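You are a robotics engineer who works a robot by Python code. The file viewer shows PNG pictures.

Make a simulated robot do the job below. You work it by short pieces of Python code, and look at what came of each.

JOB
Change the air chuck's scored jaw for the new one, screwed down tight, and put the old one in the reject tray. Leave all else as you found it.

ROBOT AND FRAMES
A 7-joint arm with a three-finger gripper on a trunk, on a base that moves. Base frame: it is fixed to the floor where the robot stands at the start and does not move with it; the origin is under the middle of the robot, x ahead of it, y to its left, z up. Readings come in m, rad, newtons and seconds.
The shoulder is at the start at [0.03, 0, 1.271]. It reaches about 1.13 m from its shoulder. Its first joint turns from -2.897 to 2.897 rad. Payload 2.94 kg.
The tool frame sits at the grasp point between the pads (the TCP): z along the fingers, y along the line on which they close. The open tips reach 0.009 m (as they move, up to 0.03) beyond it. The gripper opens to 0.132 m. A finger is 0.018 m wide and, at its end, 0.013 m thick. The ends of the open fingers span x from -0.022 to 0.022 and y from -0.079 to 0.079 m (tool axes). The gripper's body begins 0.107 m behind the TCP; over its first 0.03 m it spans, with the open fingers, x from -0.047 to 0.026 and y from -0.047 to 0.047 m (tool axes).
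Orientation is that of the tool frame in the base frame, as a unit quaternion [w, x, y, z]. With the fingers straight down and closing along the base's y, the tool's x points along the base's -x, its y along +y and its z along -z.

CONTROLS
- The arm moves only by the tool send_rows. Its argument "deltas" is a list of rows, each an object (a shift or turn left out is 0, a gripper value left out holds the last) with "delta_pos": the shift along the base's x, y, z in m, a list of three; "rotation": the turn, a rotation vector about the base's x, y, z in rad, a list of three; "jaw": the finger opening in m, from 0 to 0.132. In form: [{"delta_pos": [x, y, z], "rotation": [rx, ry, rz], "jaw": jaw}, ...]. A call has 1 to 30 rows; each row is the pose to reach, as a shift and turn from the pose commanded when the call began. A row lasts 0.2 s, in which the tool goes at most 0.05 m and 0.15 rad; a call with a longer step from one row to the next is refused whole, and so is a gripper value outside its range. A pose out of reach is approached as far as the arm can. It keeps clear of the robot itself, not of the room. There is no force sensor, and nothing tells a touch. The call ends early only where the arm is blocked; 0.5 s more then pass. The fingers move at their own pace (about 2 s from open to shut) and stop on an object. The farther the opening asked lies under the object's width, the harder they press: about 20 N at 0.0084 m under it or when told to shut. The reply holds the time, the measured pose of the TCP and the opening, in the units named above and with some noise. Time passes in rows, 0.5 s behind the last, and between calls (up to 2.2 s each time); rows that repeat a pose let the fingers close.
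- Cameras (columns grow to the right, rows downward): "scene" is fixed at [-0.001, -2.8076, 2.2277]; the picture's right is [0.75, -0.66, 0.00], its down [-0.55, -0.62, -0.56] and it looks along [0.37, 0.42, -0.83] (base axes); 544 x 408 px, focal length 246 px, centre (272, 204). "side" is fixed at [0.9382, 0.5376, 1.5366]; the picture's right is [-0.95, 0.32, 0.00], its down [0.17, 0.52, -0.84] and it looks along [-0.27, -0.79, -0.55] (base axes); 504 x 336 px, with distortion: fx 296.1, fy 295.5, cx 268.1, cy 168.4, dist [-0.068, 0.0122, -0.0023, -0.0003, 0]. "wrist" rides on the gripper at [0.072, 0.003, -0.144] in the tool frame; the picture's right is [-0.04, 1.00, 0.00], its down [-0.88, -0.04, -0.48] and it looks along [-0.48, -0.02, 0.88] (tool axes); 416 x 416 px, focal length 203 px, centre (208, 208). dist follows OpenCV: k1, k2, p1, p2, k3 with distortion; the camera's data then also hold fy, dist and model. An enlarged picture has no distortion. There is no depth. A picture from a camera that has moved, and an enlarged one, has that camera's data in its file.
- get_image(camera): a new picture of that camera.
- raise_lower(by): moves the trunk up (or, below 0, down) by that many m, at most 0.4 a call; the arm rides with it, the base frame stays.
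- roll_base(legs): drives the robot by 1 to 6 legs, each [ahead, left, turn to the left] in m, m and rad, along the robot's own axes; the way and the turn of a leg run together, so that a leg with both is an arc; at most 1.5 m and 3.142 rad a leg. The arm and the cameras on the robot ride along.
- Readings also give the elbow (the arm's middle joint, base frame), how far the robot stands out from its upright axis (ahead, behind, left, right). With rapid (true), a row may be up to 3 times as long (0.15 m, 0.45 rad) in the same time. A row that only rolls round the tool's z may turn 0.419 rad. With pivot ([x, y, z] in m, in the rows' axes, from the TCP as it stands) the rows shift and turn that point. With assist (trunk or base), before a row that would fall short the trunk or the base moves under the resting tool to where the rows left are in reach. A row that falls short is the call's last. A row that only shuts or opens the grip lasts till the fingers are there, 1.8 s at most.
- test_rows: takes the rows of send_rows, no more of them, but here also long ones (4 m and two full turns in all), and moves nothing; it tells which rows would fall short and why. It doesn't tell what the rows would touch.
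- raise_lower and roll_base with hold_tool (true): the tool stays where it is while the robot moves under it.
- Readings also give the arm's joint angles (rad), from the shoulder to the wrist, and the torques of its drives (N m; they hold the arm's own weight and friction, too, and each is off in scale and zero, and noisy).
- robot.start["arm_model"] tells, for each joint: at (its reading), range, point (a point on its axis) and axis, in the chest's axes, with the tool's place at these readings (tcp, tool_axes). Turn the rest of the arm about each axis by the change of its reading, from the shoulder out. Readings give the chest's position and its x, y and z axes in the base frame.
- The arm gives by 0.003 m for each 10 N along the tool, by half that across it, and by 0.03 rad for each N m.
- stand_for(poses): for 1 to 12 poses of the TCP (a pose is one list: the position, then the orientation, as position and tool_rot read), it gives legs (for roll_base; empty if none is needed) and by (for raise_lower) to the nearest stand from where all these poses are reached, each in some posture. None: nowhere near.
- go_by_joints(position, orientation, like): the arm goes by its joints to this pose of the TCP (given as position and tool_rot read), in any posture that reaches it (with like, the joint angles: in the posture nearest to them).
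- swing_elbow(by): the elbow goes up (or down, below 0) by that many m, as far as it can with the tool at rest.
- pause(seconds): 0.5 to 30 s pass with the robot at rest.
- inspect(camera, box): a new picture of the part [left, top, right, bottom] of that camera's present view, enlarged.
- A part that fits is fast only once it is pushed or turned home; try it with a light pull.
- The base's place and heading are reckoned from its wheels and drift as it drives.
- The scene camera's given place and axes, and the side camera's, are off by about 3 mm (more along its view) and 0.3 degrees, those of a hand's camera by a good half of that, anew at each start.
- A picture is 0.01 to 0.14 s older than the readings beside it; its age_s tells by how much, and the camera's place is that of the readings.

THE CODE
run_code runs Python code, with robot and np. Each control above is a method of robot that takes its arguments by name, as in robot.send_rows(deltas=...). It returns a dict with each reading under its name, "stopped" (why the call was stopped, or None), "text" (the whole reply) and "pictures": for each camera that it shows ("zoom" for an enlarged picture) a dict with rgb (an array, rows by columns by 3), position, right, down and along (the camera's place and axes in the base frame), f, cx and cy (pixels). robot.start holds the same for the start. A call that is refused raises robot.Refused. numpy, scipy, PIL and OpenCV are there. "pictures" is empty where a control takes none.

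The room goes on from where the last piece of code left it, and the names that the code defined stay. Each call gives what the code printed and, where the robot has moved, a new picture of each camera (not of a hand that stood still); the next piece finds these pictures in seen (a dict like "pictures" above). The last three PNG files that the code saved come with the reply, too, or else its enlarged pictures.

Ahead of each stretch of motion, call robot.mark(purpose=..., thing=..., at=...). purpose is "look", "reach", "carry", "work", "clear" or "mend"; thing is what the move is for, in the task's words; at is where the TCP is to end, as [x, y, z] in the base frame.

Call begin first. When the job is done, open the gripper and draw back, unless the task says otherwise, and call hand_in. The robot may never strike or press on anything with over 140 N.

Request:
begin()

```text
The code runs in /workdir/runs/start0.
time_s: 0.0
position: [0.3853, -0.3666, 1.0551]
tool_rot: [-0.001, 0.0, 1.0, 0.001]
finger_gap: 0.132
joint angles: [0.803, 0.241, 0.45, 1.817, 0.002, 0.632, -0.803]
joint torques: [-0.67, -23.72, -19.5, -10.16, -0.07, 0.05, -0.07]
elbow: [0.1891, -0.1627, 1.6339]
trunk travel left (down, up): [-0.334, 0.206]
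robot x, y, heading: [0.0024, -0.0009, 0.002]
stands out: [0.452, 0.27, 0.27, 0.454]
chest position: [0.0044, -0.0019, 1.2694]
chest axes: [[1.0, 0.0, -0.0032], [0.0, 1.0, 0.0019], [0.0032, -0.0019, 1.0]]
at 0 s; pictures: scene, wrist, side
```

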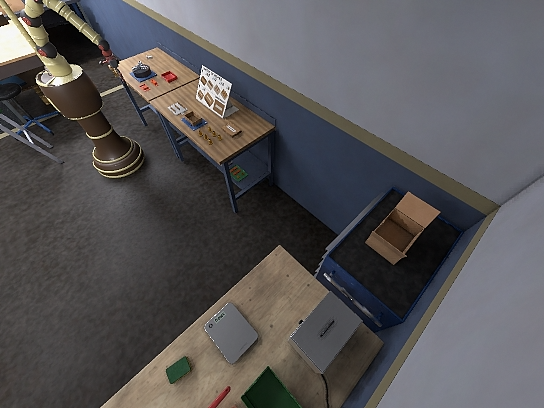

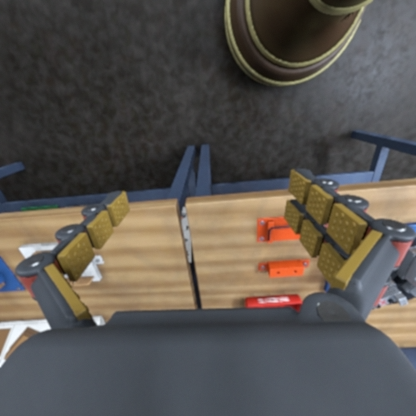

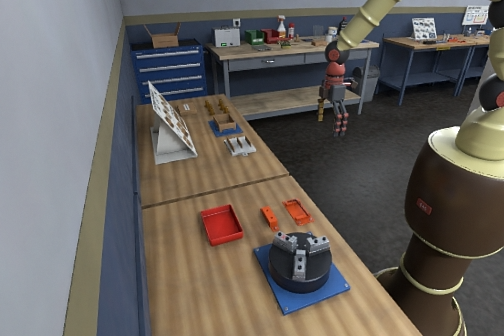

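```python
from PIL import Image
print(robot.start.keys())
print(robot.start['text'] if 'text' in robot.start else '')
print(robot.start['arm_model'])
for k,p in robot.start['pictures'].items():
    print(k,{a:b for a,b in p.items() if a!='rgb'})
z1=robot.inspect(camera='side',box=[240,215,360,320])
z2=robot.inspect(camera='side',box=[190,185,325,260])
z3=robot.inspect(camera='scene',box=[115,45,205,105])
```

```text
dict_keys(['stopped', 'text', 'time_s', 'position', 'tool_rot', 'finger_gap', 'joint angles', 'joint torques', 'elbow', 'trunk travel left (down, up)', 'robot x, y, heading', 'stands out', 'chest position', 'chest axes', 'pictures', 'arm_model'])
time_s: 0.0
position: [0.3853, -0.3666, 1.0551]
tool_rot: [-0.001, 0.0, 1.0, 0.001]
finger_gap: 0.132
joint angles: [0.803, 0.241, 0.45, 1.817, 0.002, 0.632, -0.803]
joint torques: [-0.67, -23.72, -19.5, -10.16, -0.07, 0.05, -0.07]
elbow: [0.1891, -0.1627, 1.6339]
trunk travel left (down, up): [-0.334, 0.206]
robot x, y, heading: [0.0024, -0.0009, 0.002]
stands out: [0.452, 0.27, 0.27, 0.454]
chest position: [0.0044, -0.0019, 1.2694]
chest axes: [[1.0, 0.0, -0.0032], [0.0, 1.0, 0.0019], [0.0032, -0.0019, 1.0]]
{'at': [0.80233, 0.24086, 0.44942, 1.81759, 0.00157, 0.63129, -0.80372], 'range': [[-2.86234, 2.86234], [-1.46608, 2.05949], [-0.45379, 1.65806], [0.03491, 2.56563], [-2.86234, 2.86234], [-2.00713, 2.00713], [-3.00197, 3.00197]], 'point': [[0.0265, 0.002, -0.1768], [0.0259, 0.0024, 0.0012], [0.0623, -0.0356, 0.2185], [0.1831, -0.1607, 0.365], [0.261, -0.2412, 0.2836], [0.3772, -0.3611, 0.058], [0.3775, -0.3613, -0.012]], 'axis': [[0.0032, -0.0019, -1.0], [0.719, 0.695, 0.001], [0.719, 0.695, 0.001], [0.719, 0.695, 0.001], [0.414, -0.4272, -0.8038], [0.7199, 0.6941, 0.0019], [0.0054, -0.0028, -1.0]], 'slides':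 [False, False, False, False, False, False, False], 'tcp': [0.3786, -0.3619, -0.21], 'tool_axes': [[-1.0, -0.0001, -0.0054], [0.0, 1.0, -0.0028], [0.0054, -0.0028, -1.0]]}
scene {'position': array([-1.0000e-03, -2.8076e+00,  2.2277e+00]), 'right': array([ 0.7514, -0.6599,  0.    ]), 'down': array([-0.5478, -0.6238, -0.5575]), 'along': array([ 0.3679,  0.4189, -0.8302]), 'f': 245.9, 'cx': 272.0, 'cy': 204.0, 'age_s': 0.079}
wrist {'position': array([ 0.3128, -0.3622,  1.1995]), 'right': array([0.043 , 0.9991, 0.0011]), 'down': array([ 0.8797, -0.0384,  0.4739]), 'along': array([ 0.4735, -0.0194, -0.8805]), 'f': 203.4, 'cx': 208.0, 'cy': 208.0, 'age_s': 0.018}
side {'position': array([0.9382, 0.5376, 1.5366]), 'right': array([-0.9478,  0.3189,  0.    ]), 'down': array([ 0.1746,  0.5189, -0.8368]), 'along': array([-0.2669, -0.7931, -0.5475]), 'f': 296.1, 'cx': 268.1, 'cy': 168.4, 'fy': 295.5, 'dist': array([-0.068 ,  0.0122, -0.0023, -0.0003,  0.    ]), 'model': 'radial', 'age_s': 0.048}
at 0 s; pictures: 002_zoom.png, 003_zoom.png, 004_zoom.png
```

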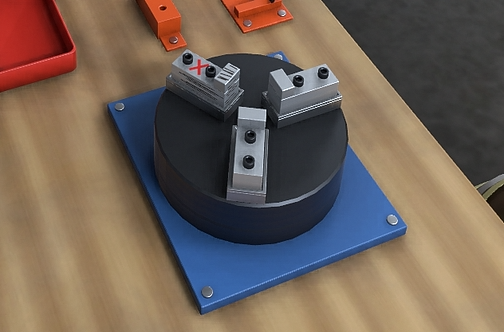

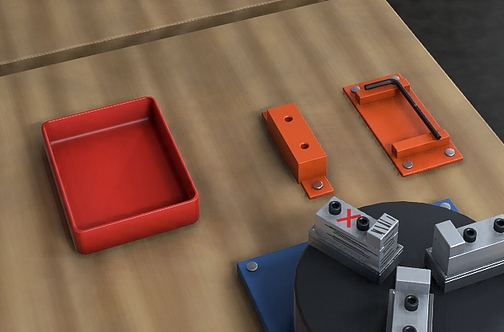

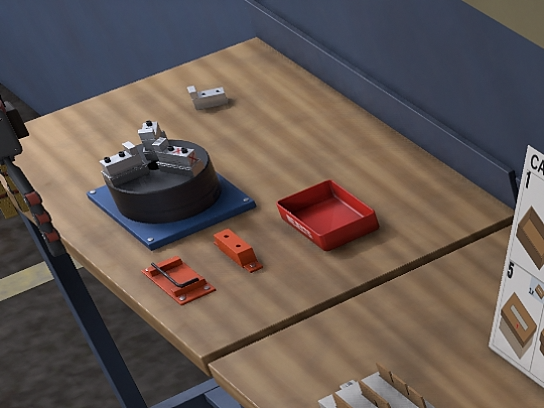

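```python
z1=robot.inspect(camera='side',box=[268,222,338,278])
z2=robot.inspect(camera='side',box=[252,190,322,240])
z3=robot.inspect(camera='scene',box=[128,52,168,82])
for z in (z1,z2,z3):
    print({a:b for a,b in z['pictures']['zoom'].items() if a!='rgb'}, z['pictures']['zoom']['rgb'].shape)
```

```text
{'position': array([0.9382, 0.5376, 1.5366]), 'right': array([-0.9478,  0.3189,  0.    ]), 'down': array([ 0.1746,  0.5189, -0.8368]), 'along': array([-0.2669, -0.7931, -0.5475]), 'f': 1701.1, 'cx': 48.3, 'cy': -309.7, 'age_s': 0.048} (332, 504, 3)
{'position': array([0.9382, 0.5376, 1.5366]), 'right': array([-0.9478,  0.3189,  0.    ]), 'down': array([ 0.1746,  0.5189, -0.8368]), 'along': array([-0.2669, -0.7931, -0.5475]), 'f': 1938.3, 'cx': 126.9, 'cy': -142.0, 'age_s': 0.048} (332, 504, 3)
{'position': array([-1.0000e-03, -2.8076e+00,  2.2277e+00]), 'right': array([ 0.7514, -0.6599,  0.    ]), 'down': array([-0.5478, -0.6238, -0.5575]), 'along': array([ 0.3679,  0.4189, -0.8302]), 'f': 3344.4, 'cx': 1958.4, 'cy': 2067.2, 'age_s': 0.079} (408, 544, 3)
at 0 s; pictures: 005_zoom.png, 006_zoom.png, 007_zoom.png
```

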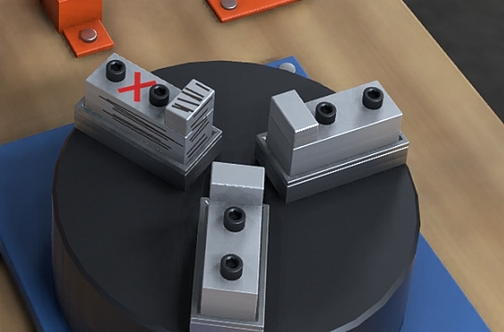

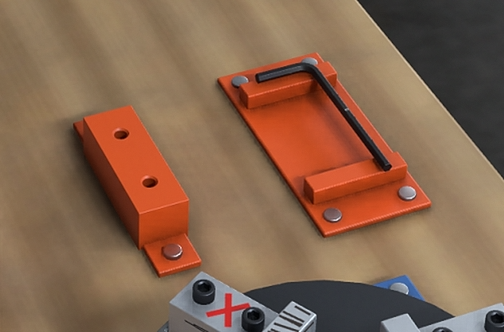

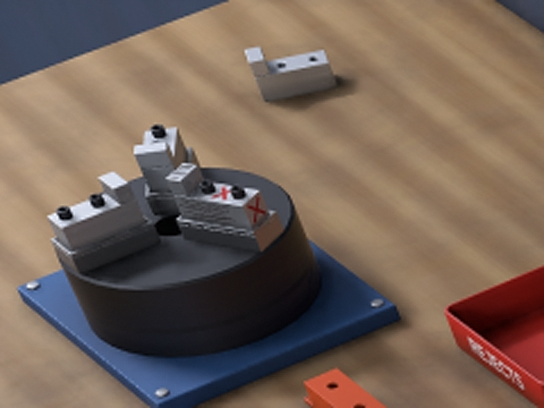

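```python
Z={'side_chuck':z1['pictures']['zoom'],'side_key':z2['pictures']['zoom'],'scene_chuck':z3['pictures']['zoom']}
z1=robot.inspect(camera='side',box=[280,60,400,140])
z2=robot.inspect(camera='wrist',box=[266,150,416,300])
z3=robot.inspect(camera='wrist',box=[0,170,150,320])
Z['side_grip']=z1['pictures']['zoom'];Z['w0_r']=z2['pictures']['zoom'];Z['w0_l']=z3['pictures']['zoom']
for z in (z1,z2,z3):
    print({a:b for a,b in z['pictures']['zoom'].items() if a!='rgb'}, z['pictures']['zoom']['rgb'].shape)
```

```text
{'position': array([0.9382, 0.5376, 1.5366]), 'right': array([-0.9478,  0.3189,  0.    ]), 'down': array([ 0.1746,  0.5189, -0.8368]), 'along': array([-0.2669, -0.7931, -0.5475]), 'f': 1195.5, 'cx': -44.0, 'cy': 446.6, 'age_s': 0.048} (332, 504, 3)
{'position': array([ 0.3128, -0.3622,  1.1995]), 'right': array([0.043 , 0.9991, 0.0011]), 'down': array([ 0.8797, -0.0384,  0.4739]), 'along': array([ 0.4735, -0.0194, -0.8805]), 'f': 564.0, 'cx': -160.9, 'cy': 160.9, 'age_s': 0.018} (416, 416, 3)
{'position': array([ 0.3128, -0.3622,  1.1995]), 'right': array([0.043 , 0.9991, 0.0011]), 'down': array([ 0.8797, -0.0384,  0.4739]), 'along': array([ 0.4735, -0.0194, -0.8805]), 'f': 564.0, 'cx': 576.9, 'cy': 105.4, 'age_s': 0.018} (416, 416, 3)
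at 0 s; pictures: 008_zoom.png, 009_zoom.png, 010_zoom.png
```

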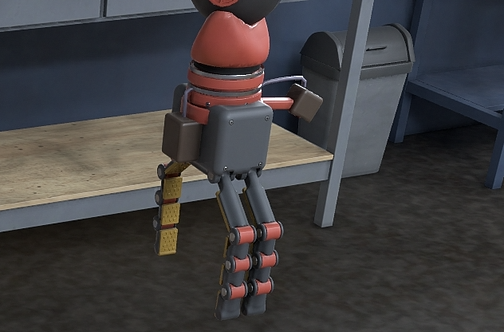

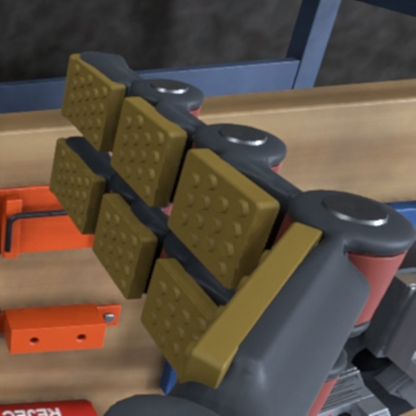

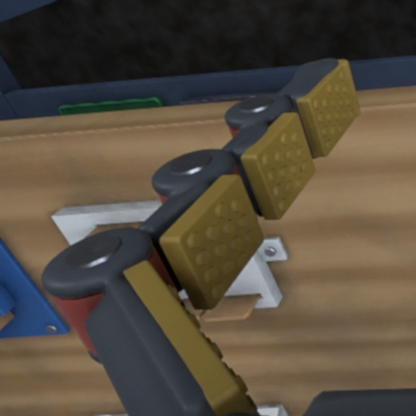

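```python
import cv2
from scipy.spatial.transform import Rotation as Rot
np.set_printoptions(precision=4,suppress=True,linewidth=150)
def ray(p,u,v):
    fy=p.get('fy',p['f'])
    x=(u-p['cx'])/p['f'];y=(v-p['cy'])/fy
    if 'dist' in p and p['dist'] is not None:
        q=cv2.undistortPoints(np.array([[[x,y]]],float),np.eye(3),np.array(p['dist'],float))[0,0];x,y=q
    d=np.array(p['along'])+x*np.array(p['right'])+y*np.array(p['down'])
    return np.array(p['position'],float),d/np.linalg.norm(d)
def tri(*obs):
    A=np.zeros((3,3));b=np.zeros(3);rs=[ray(*o) for o in obs]
    for o,d in rs:
        M=np.eye(3)-np.outer(d,d);A+=M;b+=M@o
    X=np.linalg.solve(A,b)
    return X,[round(float(np.linalg.norm(np.cross(X-o,d))),4) for o,d in rs]
def onz(p,u,v,z):
    o,d=ray(p,u,v);return o+d*(z-o[2])/d[2]
def proj(p,X):
    r=np.array(X)-p['position'];zz=r@p['along']
    return np.array([p['cx']+p['f']*(r@p['right'])/zz,p['cy']+p.get('fy',p['f'])*(r@p['down'])/zz])
a=Z['side_chuck'];b=Z['scene_chuck']
print('bad outer',tri((a,115,66),(b,237,190)))
print('bad inner',tri((a,159,92),(b,207,185)))
print('R inner',tri((a,326,109),(b,96,198)))
print('R outer',tri((a,373,95),(b,64,211)))
print('F outer',tri((a,231,263),(b,158,128)))
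k=Z['side_key'];w=Z['w0_r']
print('hole far',tri((k,121,134),(w,34,340)))
print('hole near',tri((k,149,182),(w,82,337)))
print('key short end',tri((k,257,78),(w,8,251)))
print('key corner',tri((k,310,66),(w,11,217)))
zs=robot.inspect(camera='scene',box=[132,74,168,101]);Z['scene_key']=zs['pictures']['zoom']
zs=robot.inspect(camera='scene',box=[138,50,162,68]);Z['scene_new']=zs['pictures']['zoom']
zs=robot.inspect(camera='wrist',box=[250,205,320,285]);Z['w0_key']=zs['pictures']['zoom']
```

```text
bad outer (array([ 0.7211, -0.0177,  0.9269]), [0.004, 0.004])
bad inner (array([0.7073, 0.0049, 0.9267]), [0.0043, 0.0043])
R inner (array([0.6364, 0.0412, 0.9275]), [0.0042, 0.0042])
R outer (array([0.6109, 0.0402, 0.9271]), [0.0041, 0.0041])
F outer (array([0.7155, 0.1078, 0.9278]), [0.0048, 0.0048])
hole far (array([ 0.6889, -0.2097,  0.8435]), [0.0013, 0.0013])
hole near (array([ 0.6869, -0.169 ,  0.8439]), [0.0015, 0.0015])
key short end (array([ 0.5982, -0.239 ,  0.8352]), [0.0015, 0.0015])
key corner (array([ 0.5655, -0.2398,  0.8348]), [0.0015, 0.0015])
at 0 s; pictures: 011_zoom.png, 012_zoom.png, 013_zoom.png
```

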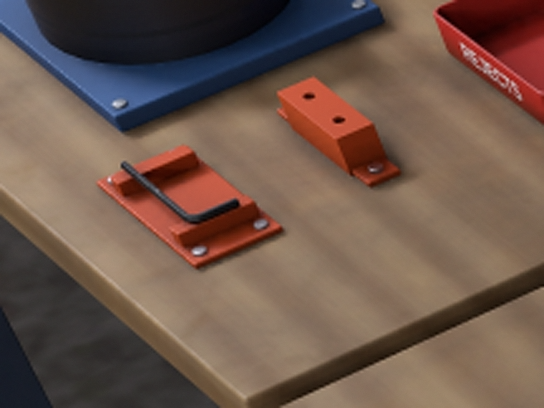

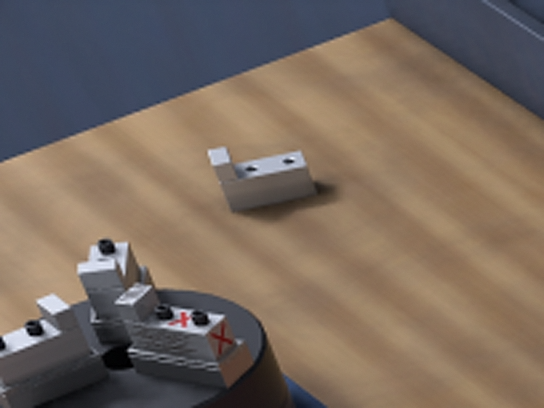

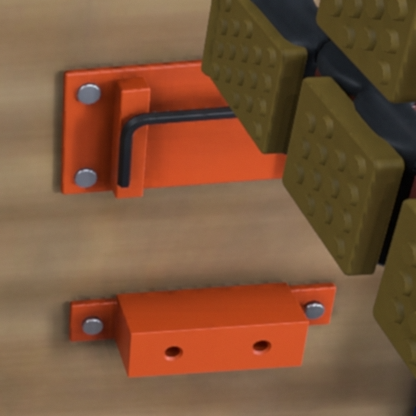

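```python
Z['w0_key2']=robot.inspect(camera='wrist',box=[262,212,297,247])['pictures']['zoom']
Z['side_key2']=robot.inspect(camera='side',box=[278,196,320,226])['pictures']['zoom']
Z['side_bad']=robot.inspect(camera='side',box=[268,228,304,254])['pictures']['zoom']
a=Z['side_chuck']
for n,(u,v),z in [('tooth',(272,98),.931),('tooth',(295,91),.931),('tooth',(318,124),.931),('tooth',(294,130),.931),('top',(377,81),.921),('top',(402,112),.921),('top',(318,135),.921),('in',(326,109),.927),('out',(373,95),.927)]:
    print(n,onz(a,u,v,z))
k=Z['side_key']
for n,(u,v),z in [('long end',(388,168),.835),('corner',(310,66),.835),('short end',(257,78),.835),('plate',(218,78),.817),('plate',(318,53),.817),('plate',(431,203),.817),('plate',(325,234),.817)]:
    print(n,onz(k,u,v,z))
w=Z['w0_key'];s=Z['scene_key']
print(tri((k,239,81),(w,86,177),(s,261,225)))
print(tri((k,310,62),(w,89,93),(s,198,251)))
print(tri((k,218,78),(w,63,191),(s,283,228)))
print(tri((k,318,53),(w,65,72),(s,197,265)))
print(tri((k,257,78),(w,123,186),(s,238,203)))
print(tri((k,388,168),(s,123,164)))
```

```text
tooth [0.6551 0.0302 0.931 ]
tooth [0.6428 0.0296 0.931 ]
tooth [0.6416 0.0519 0.931 ]
tooth [0.6538 0.0516 0.931 ]
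top [0.597 0.028 0.921]
top [0.5952 0.0498 0.921 ]
top [0.6397 0.05   0.921 ]
in [0.6318 0.0414 0.927 ]
out [0.6065 0.0405 0.927 ]
long end [ 0.5606 -0.1494  0.835 ]
corner [ 0.5664 -0.2411  0.835 ]
short end [ 0.5989 -0.2408  0.835 ]
plate [ 0.6116 -0.2679  0.817 ]
plate [ 0.5477 -0.2706  0.817 ]
plate [ 0.5409 -0.1347  0.817 ]
plate [ 0.6038 -0.1313  0.817 ]
(array([ 0.6064, -0.2511,  0.8257]), [0.0011, 0.0057, 0.0061])
(array([ 0.5615, -0.2534,  0.8267]), [0.0008, 0.0055, 0.006])
(array([ 0.616 , -0.26  ,  0.8233]), [0.0015, 0.0061, 0.0068])
(array([ 0.5533, -0.2632,  0.8238]), [0.0019, 0.0062, 0.0076])
(array([ 0.6017, -0.238 ,  0.8374]), [0.0016, 0.0047, 0.0057])
(array([ 0.5669, -0.1439,  0.8409]), [0.003, 0.003])
at 0 s; pictures: 014_zoom.png, 015_zoom.png, 016_zoom.png
```

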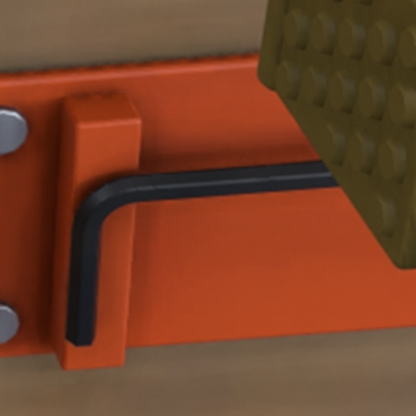

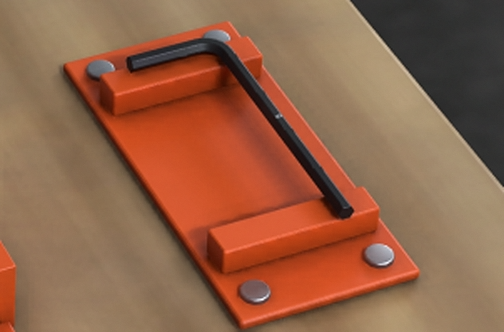

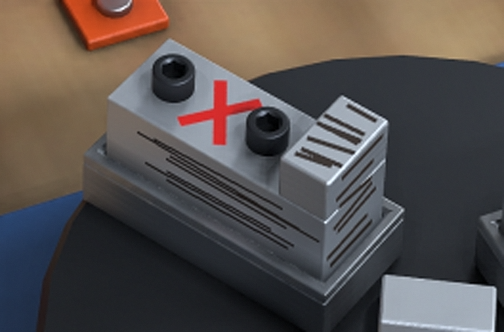

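```python
def q2R(q): return Rot.from_quat([q[1],q[2],q[3],q[0]])
def R2q(R):
    x,y,z,w=R.as_quat();return [float(w),float(x),float(y),float(z)]
def Rz(a): return Rot.from_rotvec([0,0,np.radians(a)])
def Ry(a): return Rot.from_rotvec([0,np.radians(a),0])
def Rx(a): return Rot.from_rotvec([np.radians(a),0,0])
R0=Rot.from_matrix(np.array([[-1,0,0],[0,1,0],[0,0,-1.]]))
class S: pass
st=S();st.p=np.array(robot.start['position']);st.R=q2R(robot.start['tool_rot']);st.jaw=0.132;st.last=robot.start;st.log=[]
def meas(r=None):
    r=r or st.last
    return np.array(r['position']),q2R(r['tool_rot'])
def show(r):
    p,R=meas(r)
    print('t',r['time_s'],'stop',r['stopped'],'p',p,'dp(mm)',(p-st.p)*1000,'dR(mrad)',(R*st.R.inv()).as_rotvec()*1000,'gap',r['finger_gap'])
    print('   q',r['joint angles'],'tau',r['joint torques'])
def mkrows(path):
    rows=[];prev=np.zeros(3)
    for p,R,j in path:
        rv=(R*st.R.inv()).as_rotvec();n=np.linalg.norm(rv)
        if n>1e-9:
            c=[rv*(1+k*2*np.pi/n) for k in(-1,0,1)];rv=min(c,key=lambda v:np.linalg.norm(v-prev))
        prev=rv
        d={'delta_pos':[float(x) for x in p-st.p],'rotation':[float(x) for x in rv]}
        if j is not None: d['jaw']=float(j)
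        rows.append(d)
    return rows
def run(path,quiet=False,**kw):
    r=None
    for i in range(0,len(path),30):
        ch=path[i:i+30]
        r=robot.send_rows(deltas=mkrows(ch),**kw);st.last=r
        st.p=np.array(ch[-1][0]);st.R=ch[-1][1]
        for c in ch:
            if c[2] is not None: st.jaw=c[2]
        st.log.append((st.p.copy(),st.R,{k:v for k,v in r.items() if k!='pictures'}))
        if r['stopped']:
            print('STOPPED',r['text']);break
    if not quiet: show(r)
    return r
def line(p1,R1=None,jaw=None,v=0.035,w=0.135,n=None,p0=None,R0_=None,ease=True):
    p0=st.p if p0 is None else np.array(p0);Ra=st.R if R0_ is None else R0_
    R1=Ra if R1 is None else R1;p1=np.array(p1,float)
    rv=(R1*Ra.inv()).as_rotvec()
    m=max(np.linalg.norm(p1-p0)/v,np.linalg.norm(rv)/w,1e-6)
    if n is None: n=int(np.ceil(m))+(2 if ease and m>2 else 0)
    wts=np.ones(n)
    if ease and n>=5: wts[0]=wts[-1]=0.35;wts[1]=wts[-2]=0.75
    s=np.cumsum(wts)/wts.sum()
    return [(p0+(p1-p0)*t,Rot.from_rotvec(rv*t)*Ra,jaw) for t in s]
def test(path):
    r=robot.test_rows(deltas=mkrows(path));print(r['text']);return r
# key pick pose
kyaw=3.6
Rpick=Rz(kyaw)*Ry(-30)*Rz(90)*R0
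print(Rpick.as_matrix())
K=np.array([0.5635,-0.195,0.835])
zt=Rpick.as_matrix()[:,2]
pre=K-0.095*zt
P=line(pre,Rpick,jaw=0.018)
print(len(P));test(P+line(K-0.026*zt,Rpick,p0=pre,R0_=Rpick))
```

```text
[[ 0.0628 -0.8643  0.499 ]
 [-0.998  -0.0544  0.0314]
 [-0.     -0.5    -0.866 ]]
15
would fall short: row 14, 15, 16, 17 (row 14: joint 3, 7 at its end (1 is at the shoulder); short by 0.014 m and 0.105 rad; another posture of the arm reaches the last pose; with assist the robot looks for a place from which the rows are in reach)
at 0 s; pictures: scene, wrist, side
```

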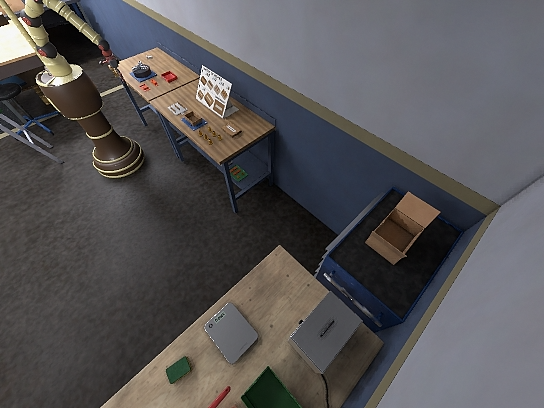

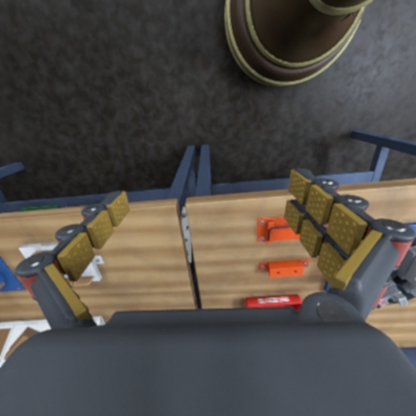

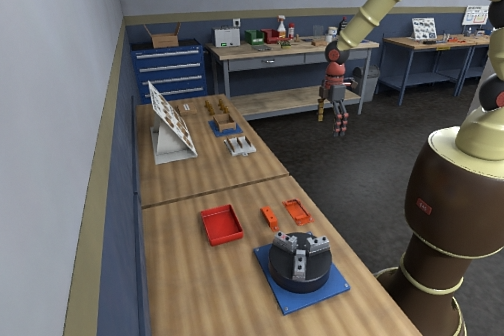

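```python
AM=robot.start['arm_model']
AT=np.array(AM['at']);RNG=np.array(AM['range']);PT=np.array(AM['point']);AX=np.array(AM['axis']);AX/=np.linalg.norm(AX,axis=1)[:,None]
print(AM['tool_axes'])
def chest(r=None):
    r=r or st.last
    return np.array(r['chest position']),Rot.from_matrix(np.array(r['chest axes']).T)
def fk(q,r=None,full=False):
    R=np.eye(3);t=np.zeros(3);pts=[];axs=[]
    for i in range(7):
        pts.append(R@PT[i]+t);axs.append(R@AX[i])
        Ri=Rot.from_rotvec(AX[i]*(q[i]-AT[i])).as_matrix()
        t=R@(PT[i]-Ri@PT[i])+t;R=R@Ri
    cp,cR=chest(r);C=cR.as_matrix()
    p=C@(R@np.array(AM['tcp'])+t)+cp;Rt=Rot.from_matrix(C@R@np.array(AM['tool_axes']).T)
    if full: return p,Rt,np.array(pts)@C.T+cp,np.array(axs)@C.T
    return p,Rt
def jac(q,r=None):
    p,Rt,pts,axs=fk(q,r,True)
    return np.vstack([np.cross(axs,p-pts).T,axs.T])
def ik(p,R,q0,q3=None,it=100):
    q=np.array(q0,float)
    if q3 is not None:q[2]=q3
    for _ in range(it):
        pp,RR=fk(q);e=np.r_[p-pp,(R*RR.inv()).as_rotvec()*0.3]
        if np.linalg.norm(e)<1e-6:break
        J=jac(q);J[3:]*=0.3
        if q3 is not None:J[:,2]=0
        dq=J.T@np.linalg.solve(J@J.T+1e-5*np.eye(6),e)
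        q+=dq*min(1,0.3/np.abs(dq).max())
    return q,np.linalg.norm(e)
q0=np.array(robot.start['joint angles']);print(fk(q0)[0],R2q(fk(q0)[1]))
for q3 in(0.45,1.0):
  for g in([0.4,0.2,q3,2.2,0,-0.4,-1.9],[0.4,0.2,q3,2.2,2.5,0.4,1.5],[0.4,0.2,q3,2.2,-2.5,0.4,0.5]):
    print('pre',ik(pre,Rpick,g,q3))
  print('pick',ik(K-0.026*zt,Rpick,[0.4,0.2,q3,2.2,0,-0.4,-1.9],q3))
SO=np.array([0.718,-0.017,0.927]);SI=np.array([0.705,0.005,0.927])
Rins0=Ry(-60)*Rz(-90)*R0;print(Rins0.as_matrix())
tipT=np.array([0.045,-0.0286,0.026+0.0165])
for q3 in(0.45,1.0):
  q=[0.1,0.2,q3,2.2,0,-0.9,1.5]
  for yaw in range(-90,91,30):
    R=Rz(yaw)*Rins0;p=SO-R.apply(tipT)
    q,e=ik(p,R,[0.1,0.2,q3,2.2,-np.radians(yaw)*0,-0.9,1.5],q3);print(yaw,p,q,round(e,4))
```

```text
[[-1.0, -0.0001, -0.0054], [0.0, 1.0, -0.0028], [0.0054, -0.0028, -1.0]]
[ 0.382  -0.3635  1.0573] [0.0008999460121561796, 0.0008435776340684869, 0.9999992374731339, -5.938940454325464e-05]
pre (array([ 0.5312,  0.5254,  0.45  ,  2.0534, -0.7272, -0.4346, -1.421 ]), np.float64(3.0702818835877644e-09))
pre (array([0.5315, 0.5256, 0.45  , 2.0534, 2.4139, 0.4345, 1.7208]), np.float64(2.569606364204647e-09))
pre (array([ 0.5315,  0.5256,  0.45  ,  2.0534, -3.8693,  0.4345,  1.7208]), np.float64(1.560002720276365e-08))
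pick (array([ 0.487 ,  0.6919,  0.45  ,  1.9206, -0.6322, -0.458 , -1.4775]), np.float64(8.382429107710551e-07))
pre (array([ 0.5312,  0.1783,  1.    ,  1.7036, -1.0035, -0.3383, -1.1233]), np.float64(8.60528303643201e-09))
pre (array([0.5315, 0.1784, 1.    , 1.7035, 2.1372, 0.3382, 2.0188]), np.float64(9.565640991253549e-09))
pre (array([ 0.5315,  0.1784,  1.    ,  1.7035, -4.146 ,  0.3382,  2.0188]), np.float64(1.5575800187109346e-08))
pick (array([ 0.487 ,  0.3671,  1.    ,  1.5569, -0.8501, -0.3552, -1.2407]), np.float64(1.6905540364685194e-07))
[[-0.     0.5    0.866]
 [ 1.     0.     0.   ]
 [-0.     0.866 -0.5  ]]
-90 [0.673  0.0055 0.973 ] [-0.3534  0.9132  0.45    1.1352  2.1571 -1.3486  0.956 ] 0.0
-60 [ 0.6678 -0.02    0.973 ] [-0.3333  0.7363  0.45    1.6098  1.5886 -1.017   1.1692] 0.0
-30 [ 0.676  -0.0447  0.973 ] [-0.1581  0.6557  0.45    1.9037  0.7375 -0.947   1.4683] 0.0
0 [ 0.6955 -0.062   0.973 ] [ 0.143   0.6487  0.45    1.9381 -0.153  -0.9438  1.5891] 0.0
30 [ 0.721  -0.0672  0.973 ] [ 0.3588  0.709   0.45    1.6977 -1.0455 -0.8836  1.8552] 0.0
60 [ 0.7457 -0.059   0.973 ] [ 0.4099  0.8624  0.45    1.2618 -1.7834 -1.0765  2.2222] 0.0
90 [ 0.763  -0.0395  0.973 ] [ 0.3555  1.1346  0.45    0.6262 -2.192  -1.514   2.4234] 0.0
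-90 [0.673  0.0055 0.973 ] [-0.3534  0.7126  1.      0.635   2.1798 -1.4335  0.8294] 0.0
-60 [ 0.6678 -0.02    0.973 ] [-0.3333  0.4579  1.      1.2073  1.6688 -1.0246  1.016 ] 0.0
-30 [ 0.676  -0.0447  0.973 ] [-0.1581  0.3336  1.      1.5381  0.8145 -0.8485  1.345 ] 0.0
0 [ 0.6955 -0.062   0.973 ] [ 0.143   0.3211  1.      1.5763 -0.1719 -0.8062  1.6185] 0.0
30 [ 0.721  -0.0672  0.973 ] [ 0.3588  0.4179  1.      1.3073 -1.1477 -0.8235  2.0104] 0.0
60 [ 0.7457 -0.059   0.973 ] [ 0.4099  0.6379  1.      0.7957 -1.854  -1.1111  2.3758] 0.0
90 [ 0.763  -0.0395  0.973 ] [ 0.3556  1.2081  1.     -0.3567 -2.1831 -1.724   2.7152] 0.0159
at 0 s; pictures: none, as the robot has not moved
```

```python
def goj(p,R,like):
    r=robot.go_by_joints(position=[float(x) for x in p],orientation=R2q(R),like=[float(x) for x in like])
    st.last=r;st.p=np.array(p,float);st.R=R;show(r)
    if r['stopped']:print(r['text'])
    return r
W=[]
def snap(cam,box,name=None):
    r=robot.inspect(camera=cam,box=[int(round(b)) for b in box]);z=r['pictures']['zoom']
    z['tcp']=meas();z['gap']=st.last['finger_gap']
    if name:Z[name]=z
    return z
robot.mark(purpose='reach',thing='hex key',at=list(map(float,K-0.026*zt)))
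r=goj(K-0.125*zt,Rpick,[0.55,0.48,0.45,2.08,-0.75,-0.43,-1.41])
r=run(line(K-0.075*zt,Rpick,jaw=0.014,n=9))
print(r['text'])
```

```text
t 3.0 stop None p [ 0.5015 -0.1988  0.9429] dp(mm) [ 0.3767  0.1244 -0.3532] dR(mrad) [-2.0676 -0.4058 -0.4088] gap 0.132
   q [0.553, 0.374, 0.614, 2.009, -0.796, -0.415, -1.368] tau [-0.16, -22.75, -17.06, -5.55, -0.11, -1.12, -0.05]
t 5.1 stop None p [ 0.5248 -0.1965  0.9007] dp(mm) [-1.274   0.8546  0.7481] dR(mrad) [ 0.932   2.7879 -1.0622] gap 0.0138
   q [0.518, 0.471, 0.66, 1.89, -0.724, -0.428, -1.41] tau [-0.05, -24.57, -16.85, -5.24, -0.02, -1.25, -0.12]
time_s: 5.1
position: [0.5248, -0.1965, 0.9007]
tool_rot: [-0.188, 0.704, -0.662, 0.176]
finger_gap: 0.0138
joint angles: [0.518, 0.471, 0.66, 1.89, -0.724, -0.428, -1.41]
joint torques: [-0.05, -24.57, -16.85, -5.24, -0.02, -1.25, -0.12]
elbow: [0.3091, -0.1607, 1.5436]
joints allow a turn about the tool's z of: [4.538, -2.618]
trunk travel left (down, up): [-0.348, 0.192]
robot x, y, heading: [0.0024, -0.0009, 0.002]
stands out: [0.557, 0.27, 0.27, 0.297]
chest position: [0.0066, -0.0014, 1.2835]
chest axes: [[1.0, 0.0, -0.0043], [0.0, 1.0, 0.0011], [0.0043, -0.0011, 1.0]]
at 5 s; pictures: scene, wrist, side
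```

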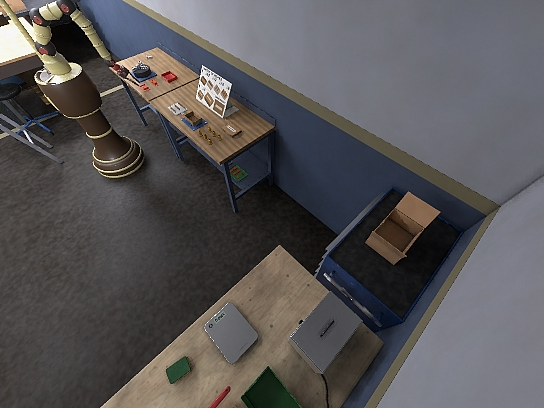

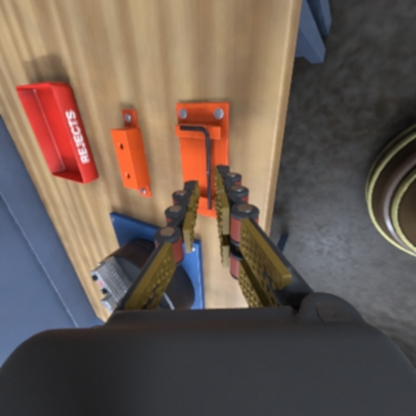

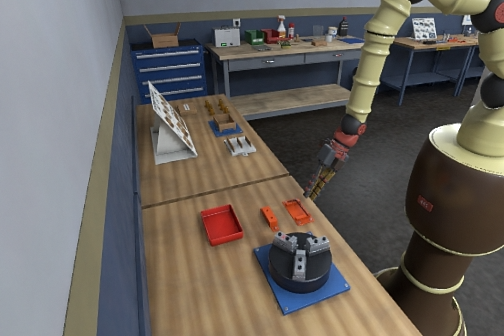

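```python
z=snap('wrist',[165,95,245,175],'w1_a');print({a:b for a,b in z.items() if a!='rgb'})
z=snap('wrist',[170,160,260,270],'w1_b');print({a:b for a,b in z.items() if a!='rgb'})
z=snap('side',[275,165,345,228],'s1');print({a:b for a,b in z.items() if a!='rgb'})
print(seen['wrist']['position'])
for i in range(4):
    r=robot.get_image(camera='wrist');print({k:v for k,v in r.items() if k not in('pictures',)}.get('position'),r['pictures']['wrist']['position'],r['pictures']['wrist']['along'],r['text'][:80])
```

```text
{'position': array([ 0.4551, -0.2728,  1.023 ]), 'right': array([-0.8686, -0.0103, -0.4953]), 'down': array([-0.2571,  0.8641,  0.4329]), 'along': array([ 0.4236,  0.5034, -0.7532]), 'f': 1057.5, 'cx': 223.6, 'cy': 587.6, 'age_s': 0.013, 'tcp': (array([ 0.5248, -0.1965,  0.9007]), Rotation.from_matrix(array([[ 0.0617, -0.8658,  0.4966],
                            [-0.9981, -0.053 ,  0.0317],
                            [-0.0011, -0.4976, -0.8674]]))), 'gap': 0.0138}
{'position': array([ 0.4551, -0.2728,  1.023 ]), 'right': array([-0.8686, -0.0103, -0.4953]), 'down': array([-0.2571,  0.8641,  0.4329]), 'along': array([ 0.4236,  0.5034, -0.7532]), 'f': 769.1, 'cx': 181.5, 'cy': 181.5, 'age_s': 0.013, 'tcp': (array([ 0.5248, -0.1965,  0.9007]), Rotation.from_matrix(array([[ 0.0617, -0.8658,  0.4966],
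                            [-0.9981, -0.053 ,  0.0317],
                            [-0.0011, -0.4976, -0.8674]]))), 'gap': 0.0138}
{'position': array([0.9382, 0.5376, 1.5366]), 'right': array([-0.9478,  0.3189,  0.    ]), 'down': array([ 0.1746,  0.5189, -0.8368]), 'along': array([-0.2669, -0.7931, -0.5475]), 'f': 1541.7, 'cx': 32.0, 'cy': 17.6, 'age_s': 0.077, 'tcp': (array([ 0.5248, -0.1965,  0.9007]), Rotation.from_matrix(array([[ 0.0617, -0.8658,  0.4966],
                            [-0.9981, -0.053 ,  0.0317],
                            [-0.0011, -0.4976, -0.8674]]))), 'gap': 0.0138}
[ 0.4551 -0.2728  1.023 ]
None [ 0.4551 -0.2728  1.023 ] [ 0.4236  0.5034 -0.7532] taken
None [ 0.4551 -0.2728  1.023 ] [ 0.4236  0.5034 -0.7532] taken
None [ 0.4551 -0.2728  1.023 ] [ 0.4236  0.5034 -0.7532] taken
None [ 0.4551 -0.2728  1.023 ] [ 0.4236  0.5034 -0.7532] taken
at 5 s; pictures: 022_zoom.png, 023_zoom.png, 024_zoom.png
```

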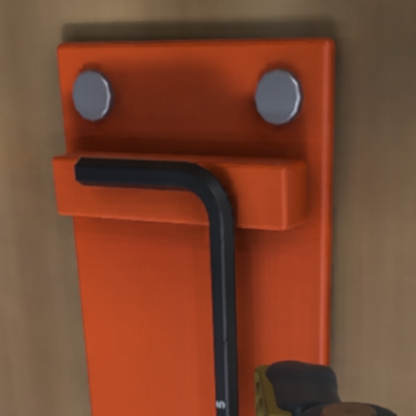

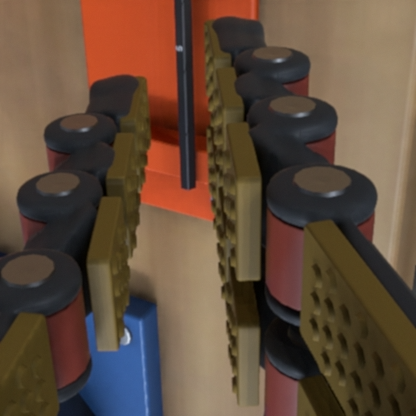

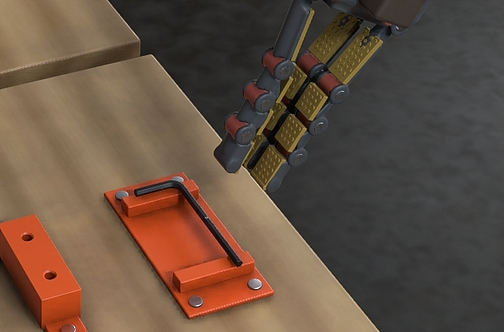

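```python
def camT(z):
    p,R=z['tcp'];Ri=R.inv()
    c=dict(z);c['position']=Ri.apply(z['position']-p)
    for k in('right','down','along'):c[k]=Ri.apply(z[k])
    return c
def onplane(p,u,v,n,d0):
    o,d=ray(p,u,v);n=np.array(n,float);return o+d*(d0-o@n)/(d@n)
w0=Z['w0_key'];w1=Z['w1_a'];s=Z['side_key2']
for n,a,b,c in [('rivA',(89,93),(277,96),(217,37)),('rivB',(86,177),(90,95),(100,68)),('cornA',(65,72),(333,40),(228,21)),('cornB',(63,191),(58,42),(64,64)),('short',(123,186),(77,171),(128,63))]:
    print(n,tri((w0,*a),(w1,*b)),tri((w1,*b),(s,*c)))
c=camT(Z['w1_b']);print({k:c[k] for k in('position','right','down','along')})
w0['tcp']=meas(robot.start);c0=camT(w0);print({k:c0[k] for k in('position','right','down','along')})
print('thumb tip',onplane(c,146,78,[1,0,0],0.009),'finger tip',onplane(c,206,22,[1,0,0],0.022))
ca=camT(w1);print(onplane(ca,255,368,[1,0,0],0.022),onplane(ca,335,370,[1,0,0],0.022))
print('thumb pads',[onplane(c,u,v,[1,0,0],0.009) for u,v in[(135,134),(124,198),(108,262)]])
print('finger pads',[onplane(c,u,v,[1,0,0],0.022) for u,v in[(217,68),(229,124),(235,175)]])
def view(z,box=None,scale=2,pts=None,lines=None,name='v.png',gamma=1.0,grid=0):
    im=z['rgb'];h,w=im.shape[:2]
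    if box is None:box=[0,0,w,h]
    l,t,r_,b=[int(x) for x in box]
    im=im[t:b,l:r_]
    im=(255*(im/255.)**gamma).astype(np.uint8)
    im=np.ascontiguousarray(cv2.resize(im,None,fx=scale,fy=scale,interpolation=cv2.INTER_CUBIC))
    T=lambda uv:(int(round(((uv[0]-l)*scale-0.5)*16)),int(round(((uv[1]-t)*scale-0.5)*16)))
    if grid:
        for u in range((l//grid+1)*grid,r_,grid):
            cv2.line(im,(int((u-l)*scale),0),(int((u-l)*scale),8),(255,255,0),1);cv2.putText(im,str(u),(int((u-l)*scale)-10,20),0,0.35,(255,255,0),1)
        for v in range((t//grid+1)*grid,b,grid):
            cv2.line(im,(0,int((v-t)*scale)),(8,int((v-t)*scale)),(255,255,0),1);cv2.putText(im,str(v),(10,int((v-t)*scale)+4),0,0.35,(255,255,0),1)
    for X in (pts or []):
        cv2.circle(im,T(proj(z,X)),2*16,(0,255,0),-1,cv2.LINE_AA,4)
    for i,L in enumerate(lines or []):
        uv=[T(proj(z,X)) for X in L]
        for a,b_ in zip(uv[:-1],uv[1:]):cv2.line(im,a,b_,(0,255,255),1,cv2.LINE_AA,4)
    if name:Image.fromarray(im).save(name)
    return im
z=snap('side',[300,165,340,200],'s1b')
z=snap('wrist',[185,155,245,215],'w1_c')
z=snap('wrist',[85,245,135,315],'w1_d')
```

```text
rivA (array([ 0.5603, -0.2519,  0.8177]), [0.0006, 0.0006]) (array([ 0.5584, -0.2538,  0.8247]), [0.0025, 0.0025])
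rivB (array([ 0.6076, -0.2489,  0.8147]), [0.0, 0.0]) (array([ 0.6029, -0.2515,  0.8242]), [0.0024, 0.0024])
cornA (array([ 0.5497, -0.2624,  0.8165]), [0.001, 0.001]) (array([ 0.5492, -0.2639,  0.8214]), [0.003, 0.003])
cornB (array([ 0.6139, -0.2592,  0.8164]), [0.0002, 0.0002]) (array([ 0.6127, -0.2609,  0.8211]), [0.0022, 0.0022])
short (array([ 0.6079, -0.234 ,  0.8211]), [0.0004, 0.0004]) (array([ 0.5985, -0.2381,  0.8359]), [0.0023, 0.0023])
{'position': array([ 0.0717,  0.0035, -0.1431]), 'right': array([-0.0428,  0.999 , -0.0021]), 'down': array([-0.8788, -0.0386, -0.4758]), 'along': array([-0.4755, -0.0186,  0.8796])}
{'position': array([ 0.0728,  0.0047, -0.1442]), 'right': array([-0.043 ,  0.9991,  0.0008]), 'down': array([-0.8788, -0.0375, -0.4757]), 'along': array([-0.4753, -0.0212,  0.8795])}
thumb tip [ 0.009  -0.007   0.0235] finger tip [0.022  0.0071 0.022 ]
[0.022  0.0068 0.0222] [0.022  0.0192 0.0193]
thumb pads [array([ 0.009 , -0.008 , -0.0069]), array([ 0.009 , -0.0085, -0.0321]), array([ 0.009 , -0.0096, -0.0507])]
finger pads [array([ 0.022 ,  0.0083, -0.0073]), array([ 0.022 ,  0.0091, -0.0328]), array([ 0.022 ,  0.0089, -0.0499])]
at 5 s; pictures: 029_zoom.png, 030_zoom.png, 031_zoom.png
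```

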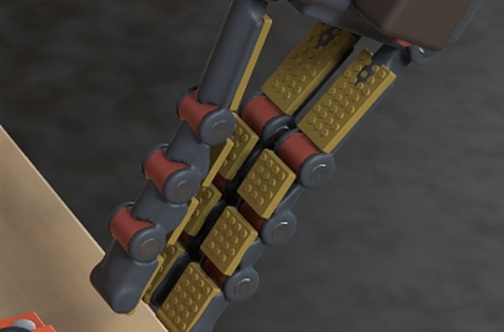

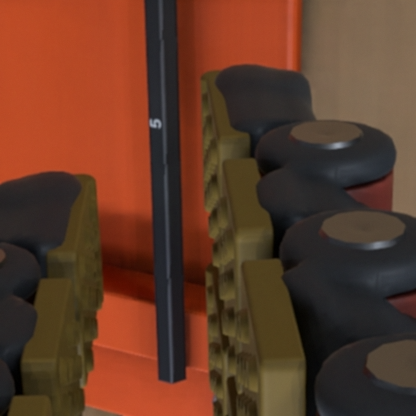

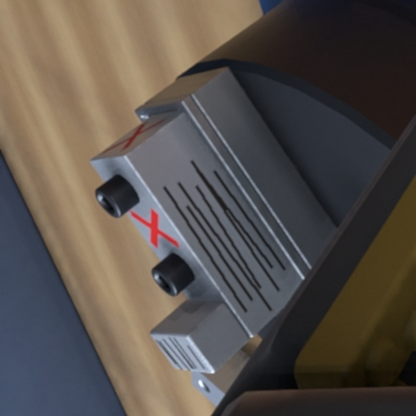

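```python
z=snap('wrist',[100,105,170,205],'w1_block')
z=snap('side',[250,198,292,236],'side_block')
z=snap('wrist',[170,200,230,260],'w1_e')
print(st.R.inv().apply(Z['w1_a']['position']-st.p),[st.R.inv().apply(Z['w1_a'][k]) for k in('right','down','along')])
```

```text
[ 0.0708  0.0039 -0.1443] [array([-0.0443,  0.999 , -0.0048]), array([-0.8785, -0.0412, -0.4761]), array([-0.4758, -0.0169,  0.8795])]
at 5 s; pictures: 032_zoom.png, 033_zoom.png, 034_zoom.png
```

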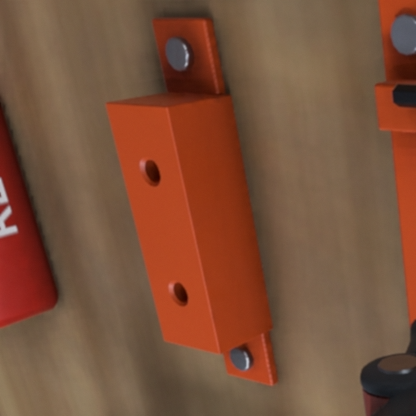

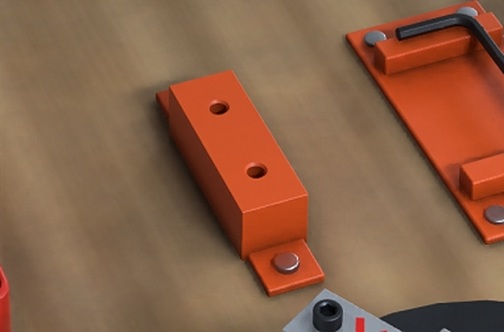

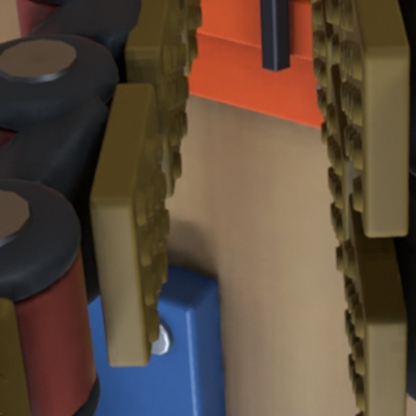

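```python
view(Z['w1_b'],scale=2.5,name='a.png',grid=25,gamma=0.8)
view(Z['s1b'],box=[60,0,420,332],scale=3,name='b.png',grid=25,gamma=0.8)
view(Z['s1'],box=[200,90,340,200],scale=7,name='c.png',grid=10,gamma=0.8)
```

```text
at 5 s; pictures: a.png, b.png, c.png
```

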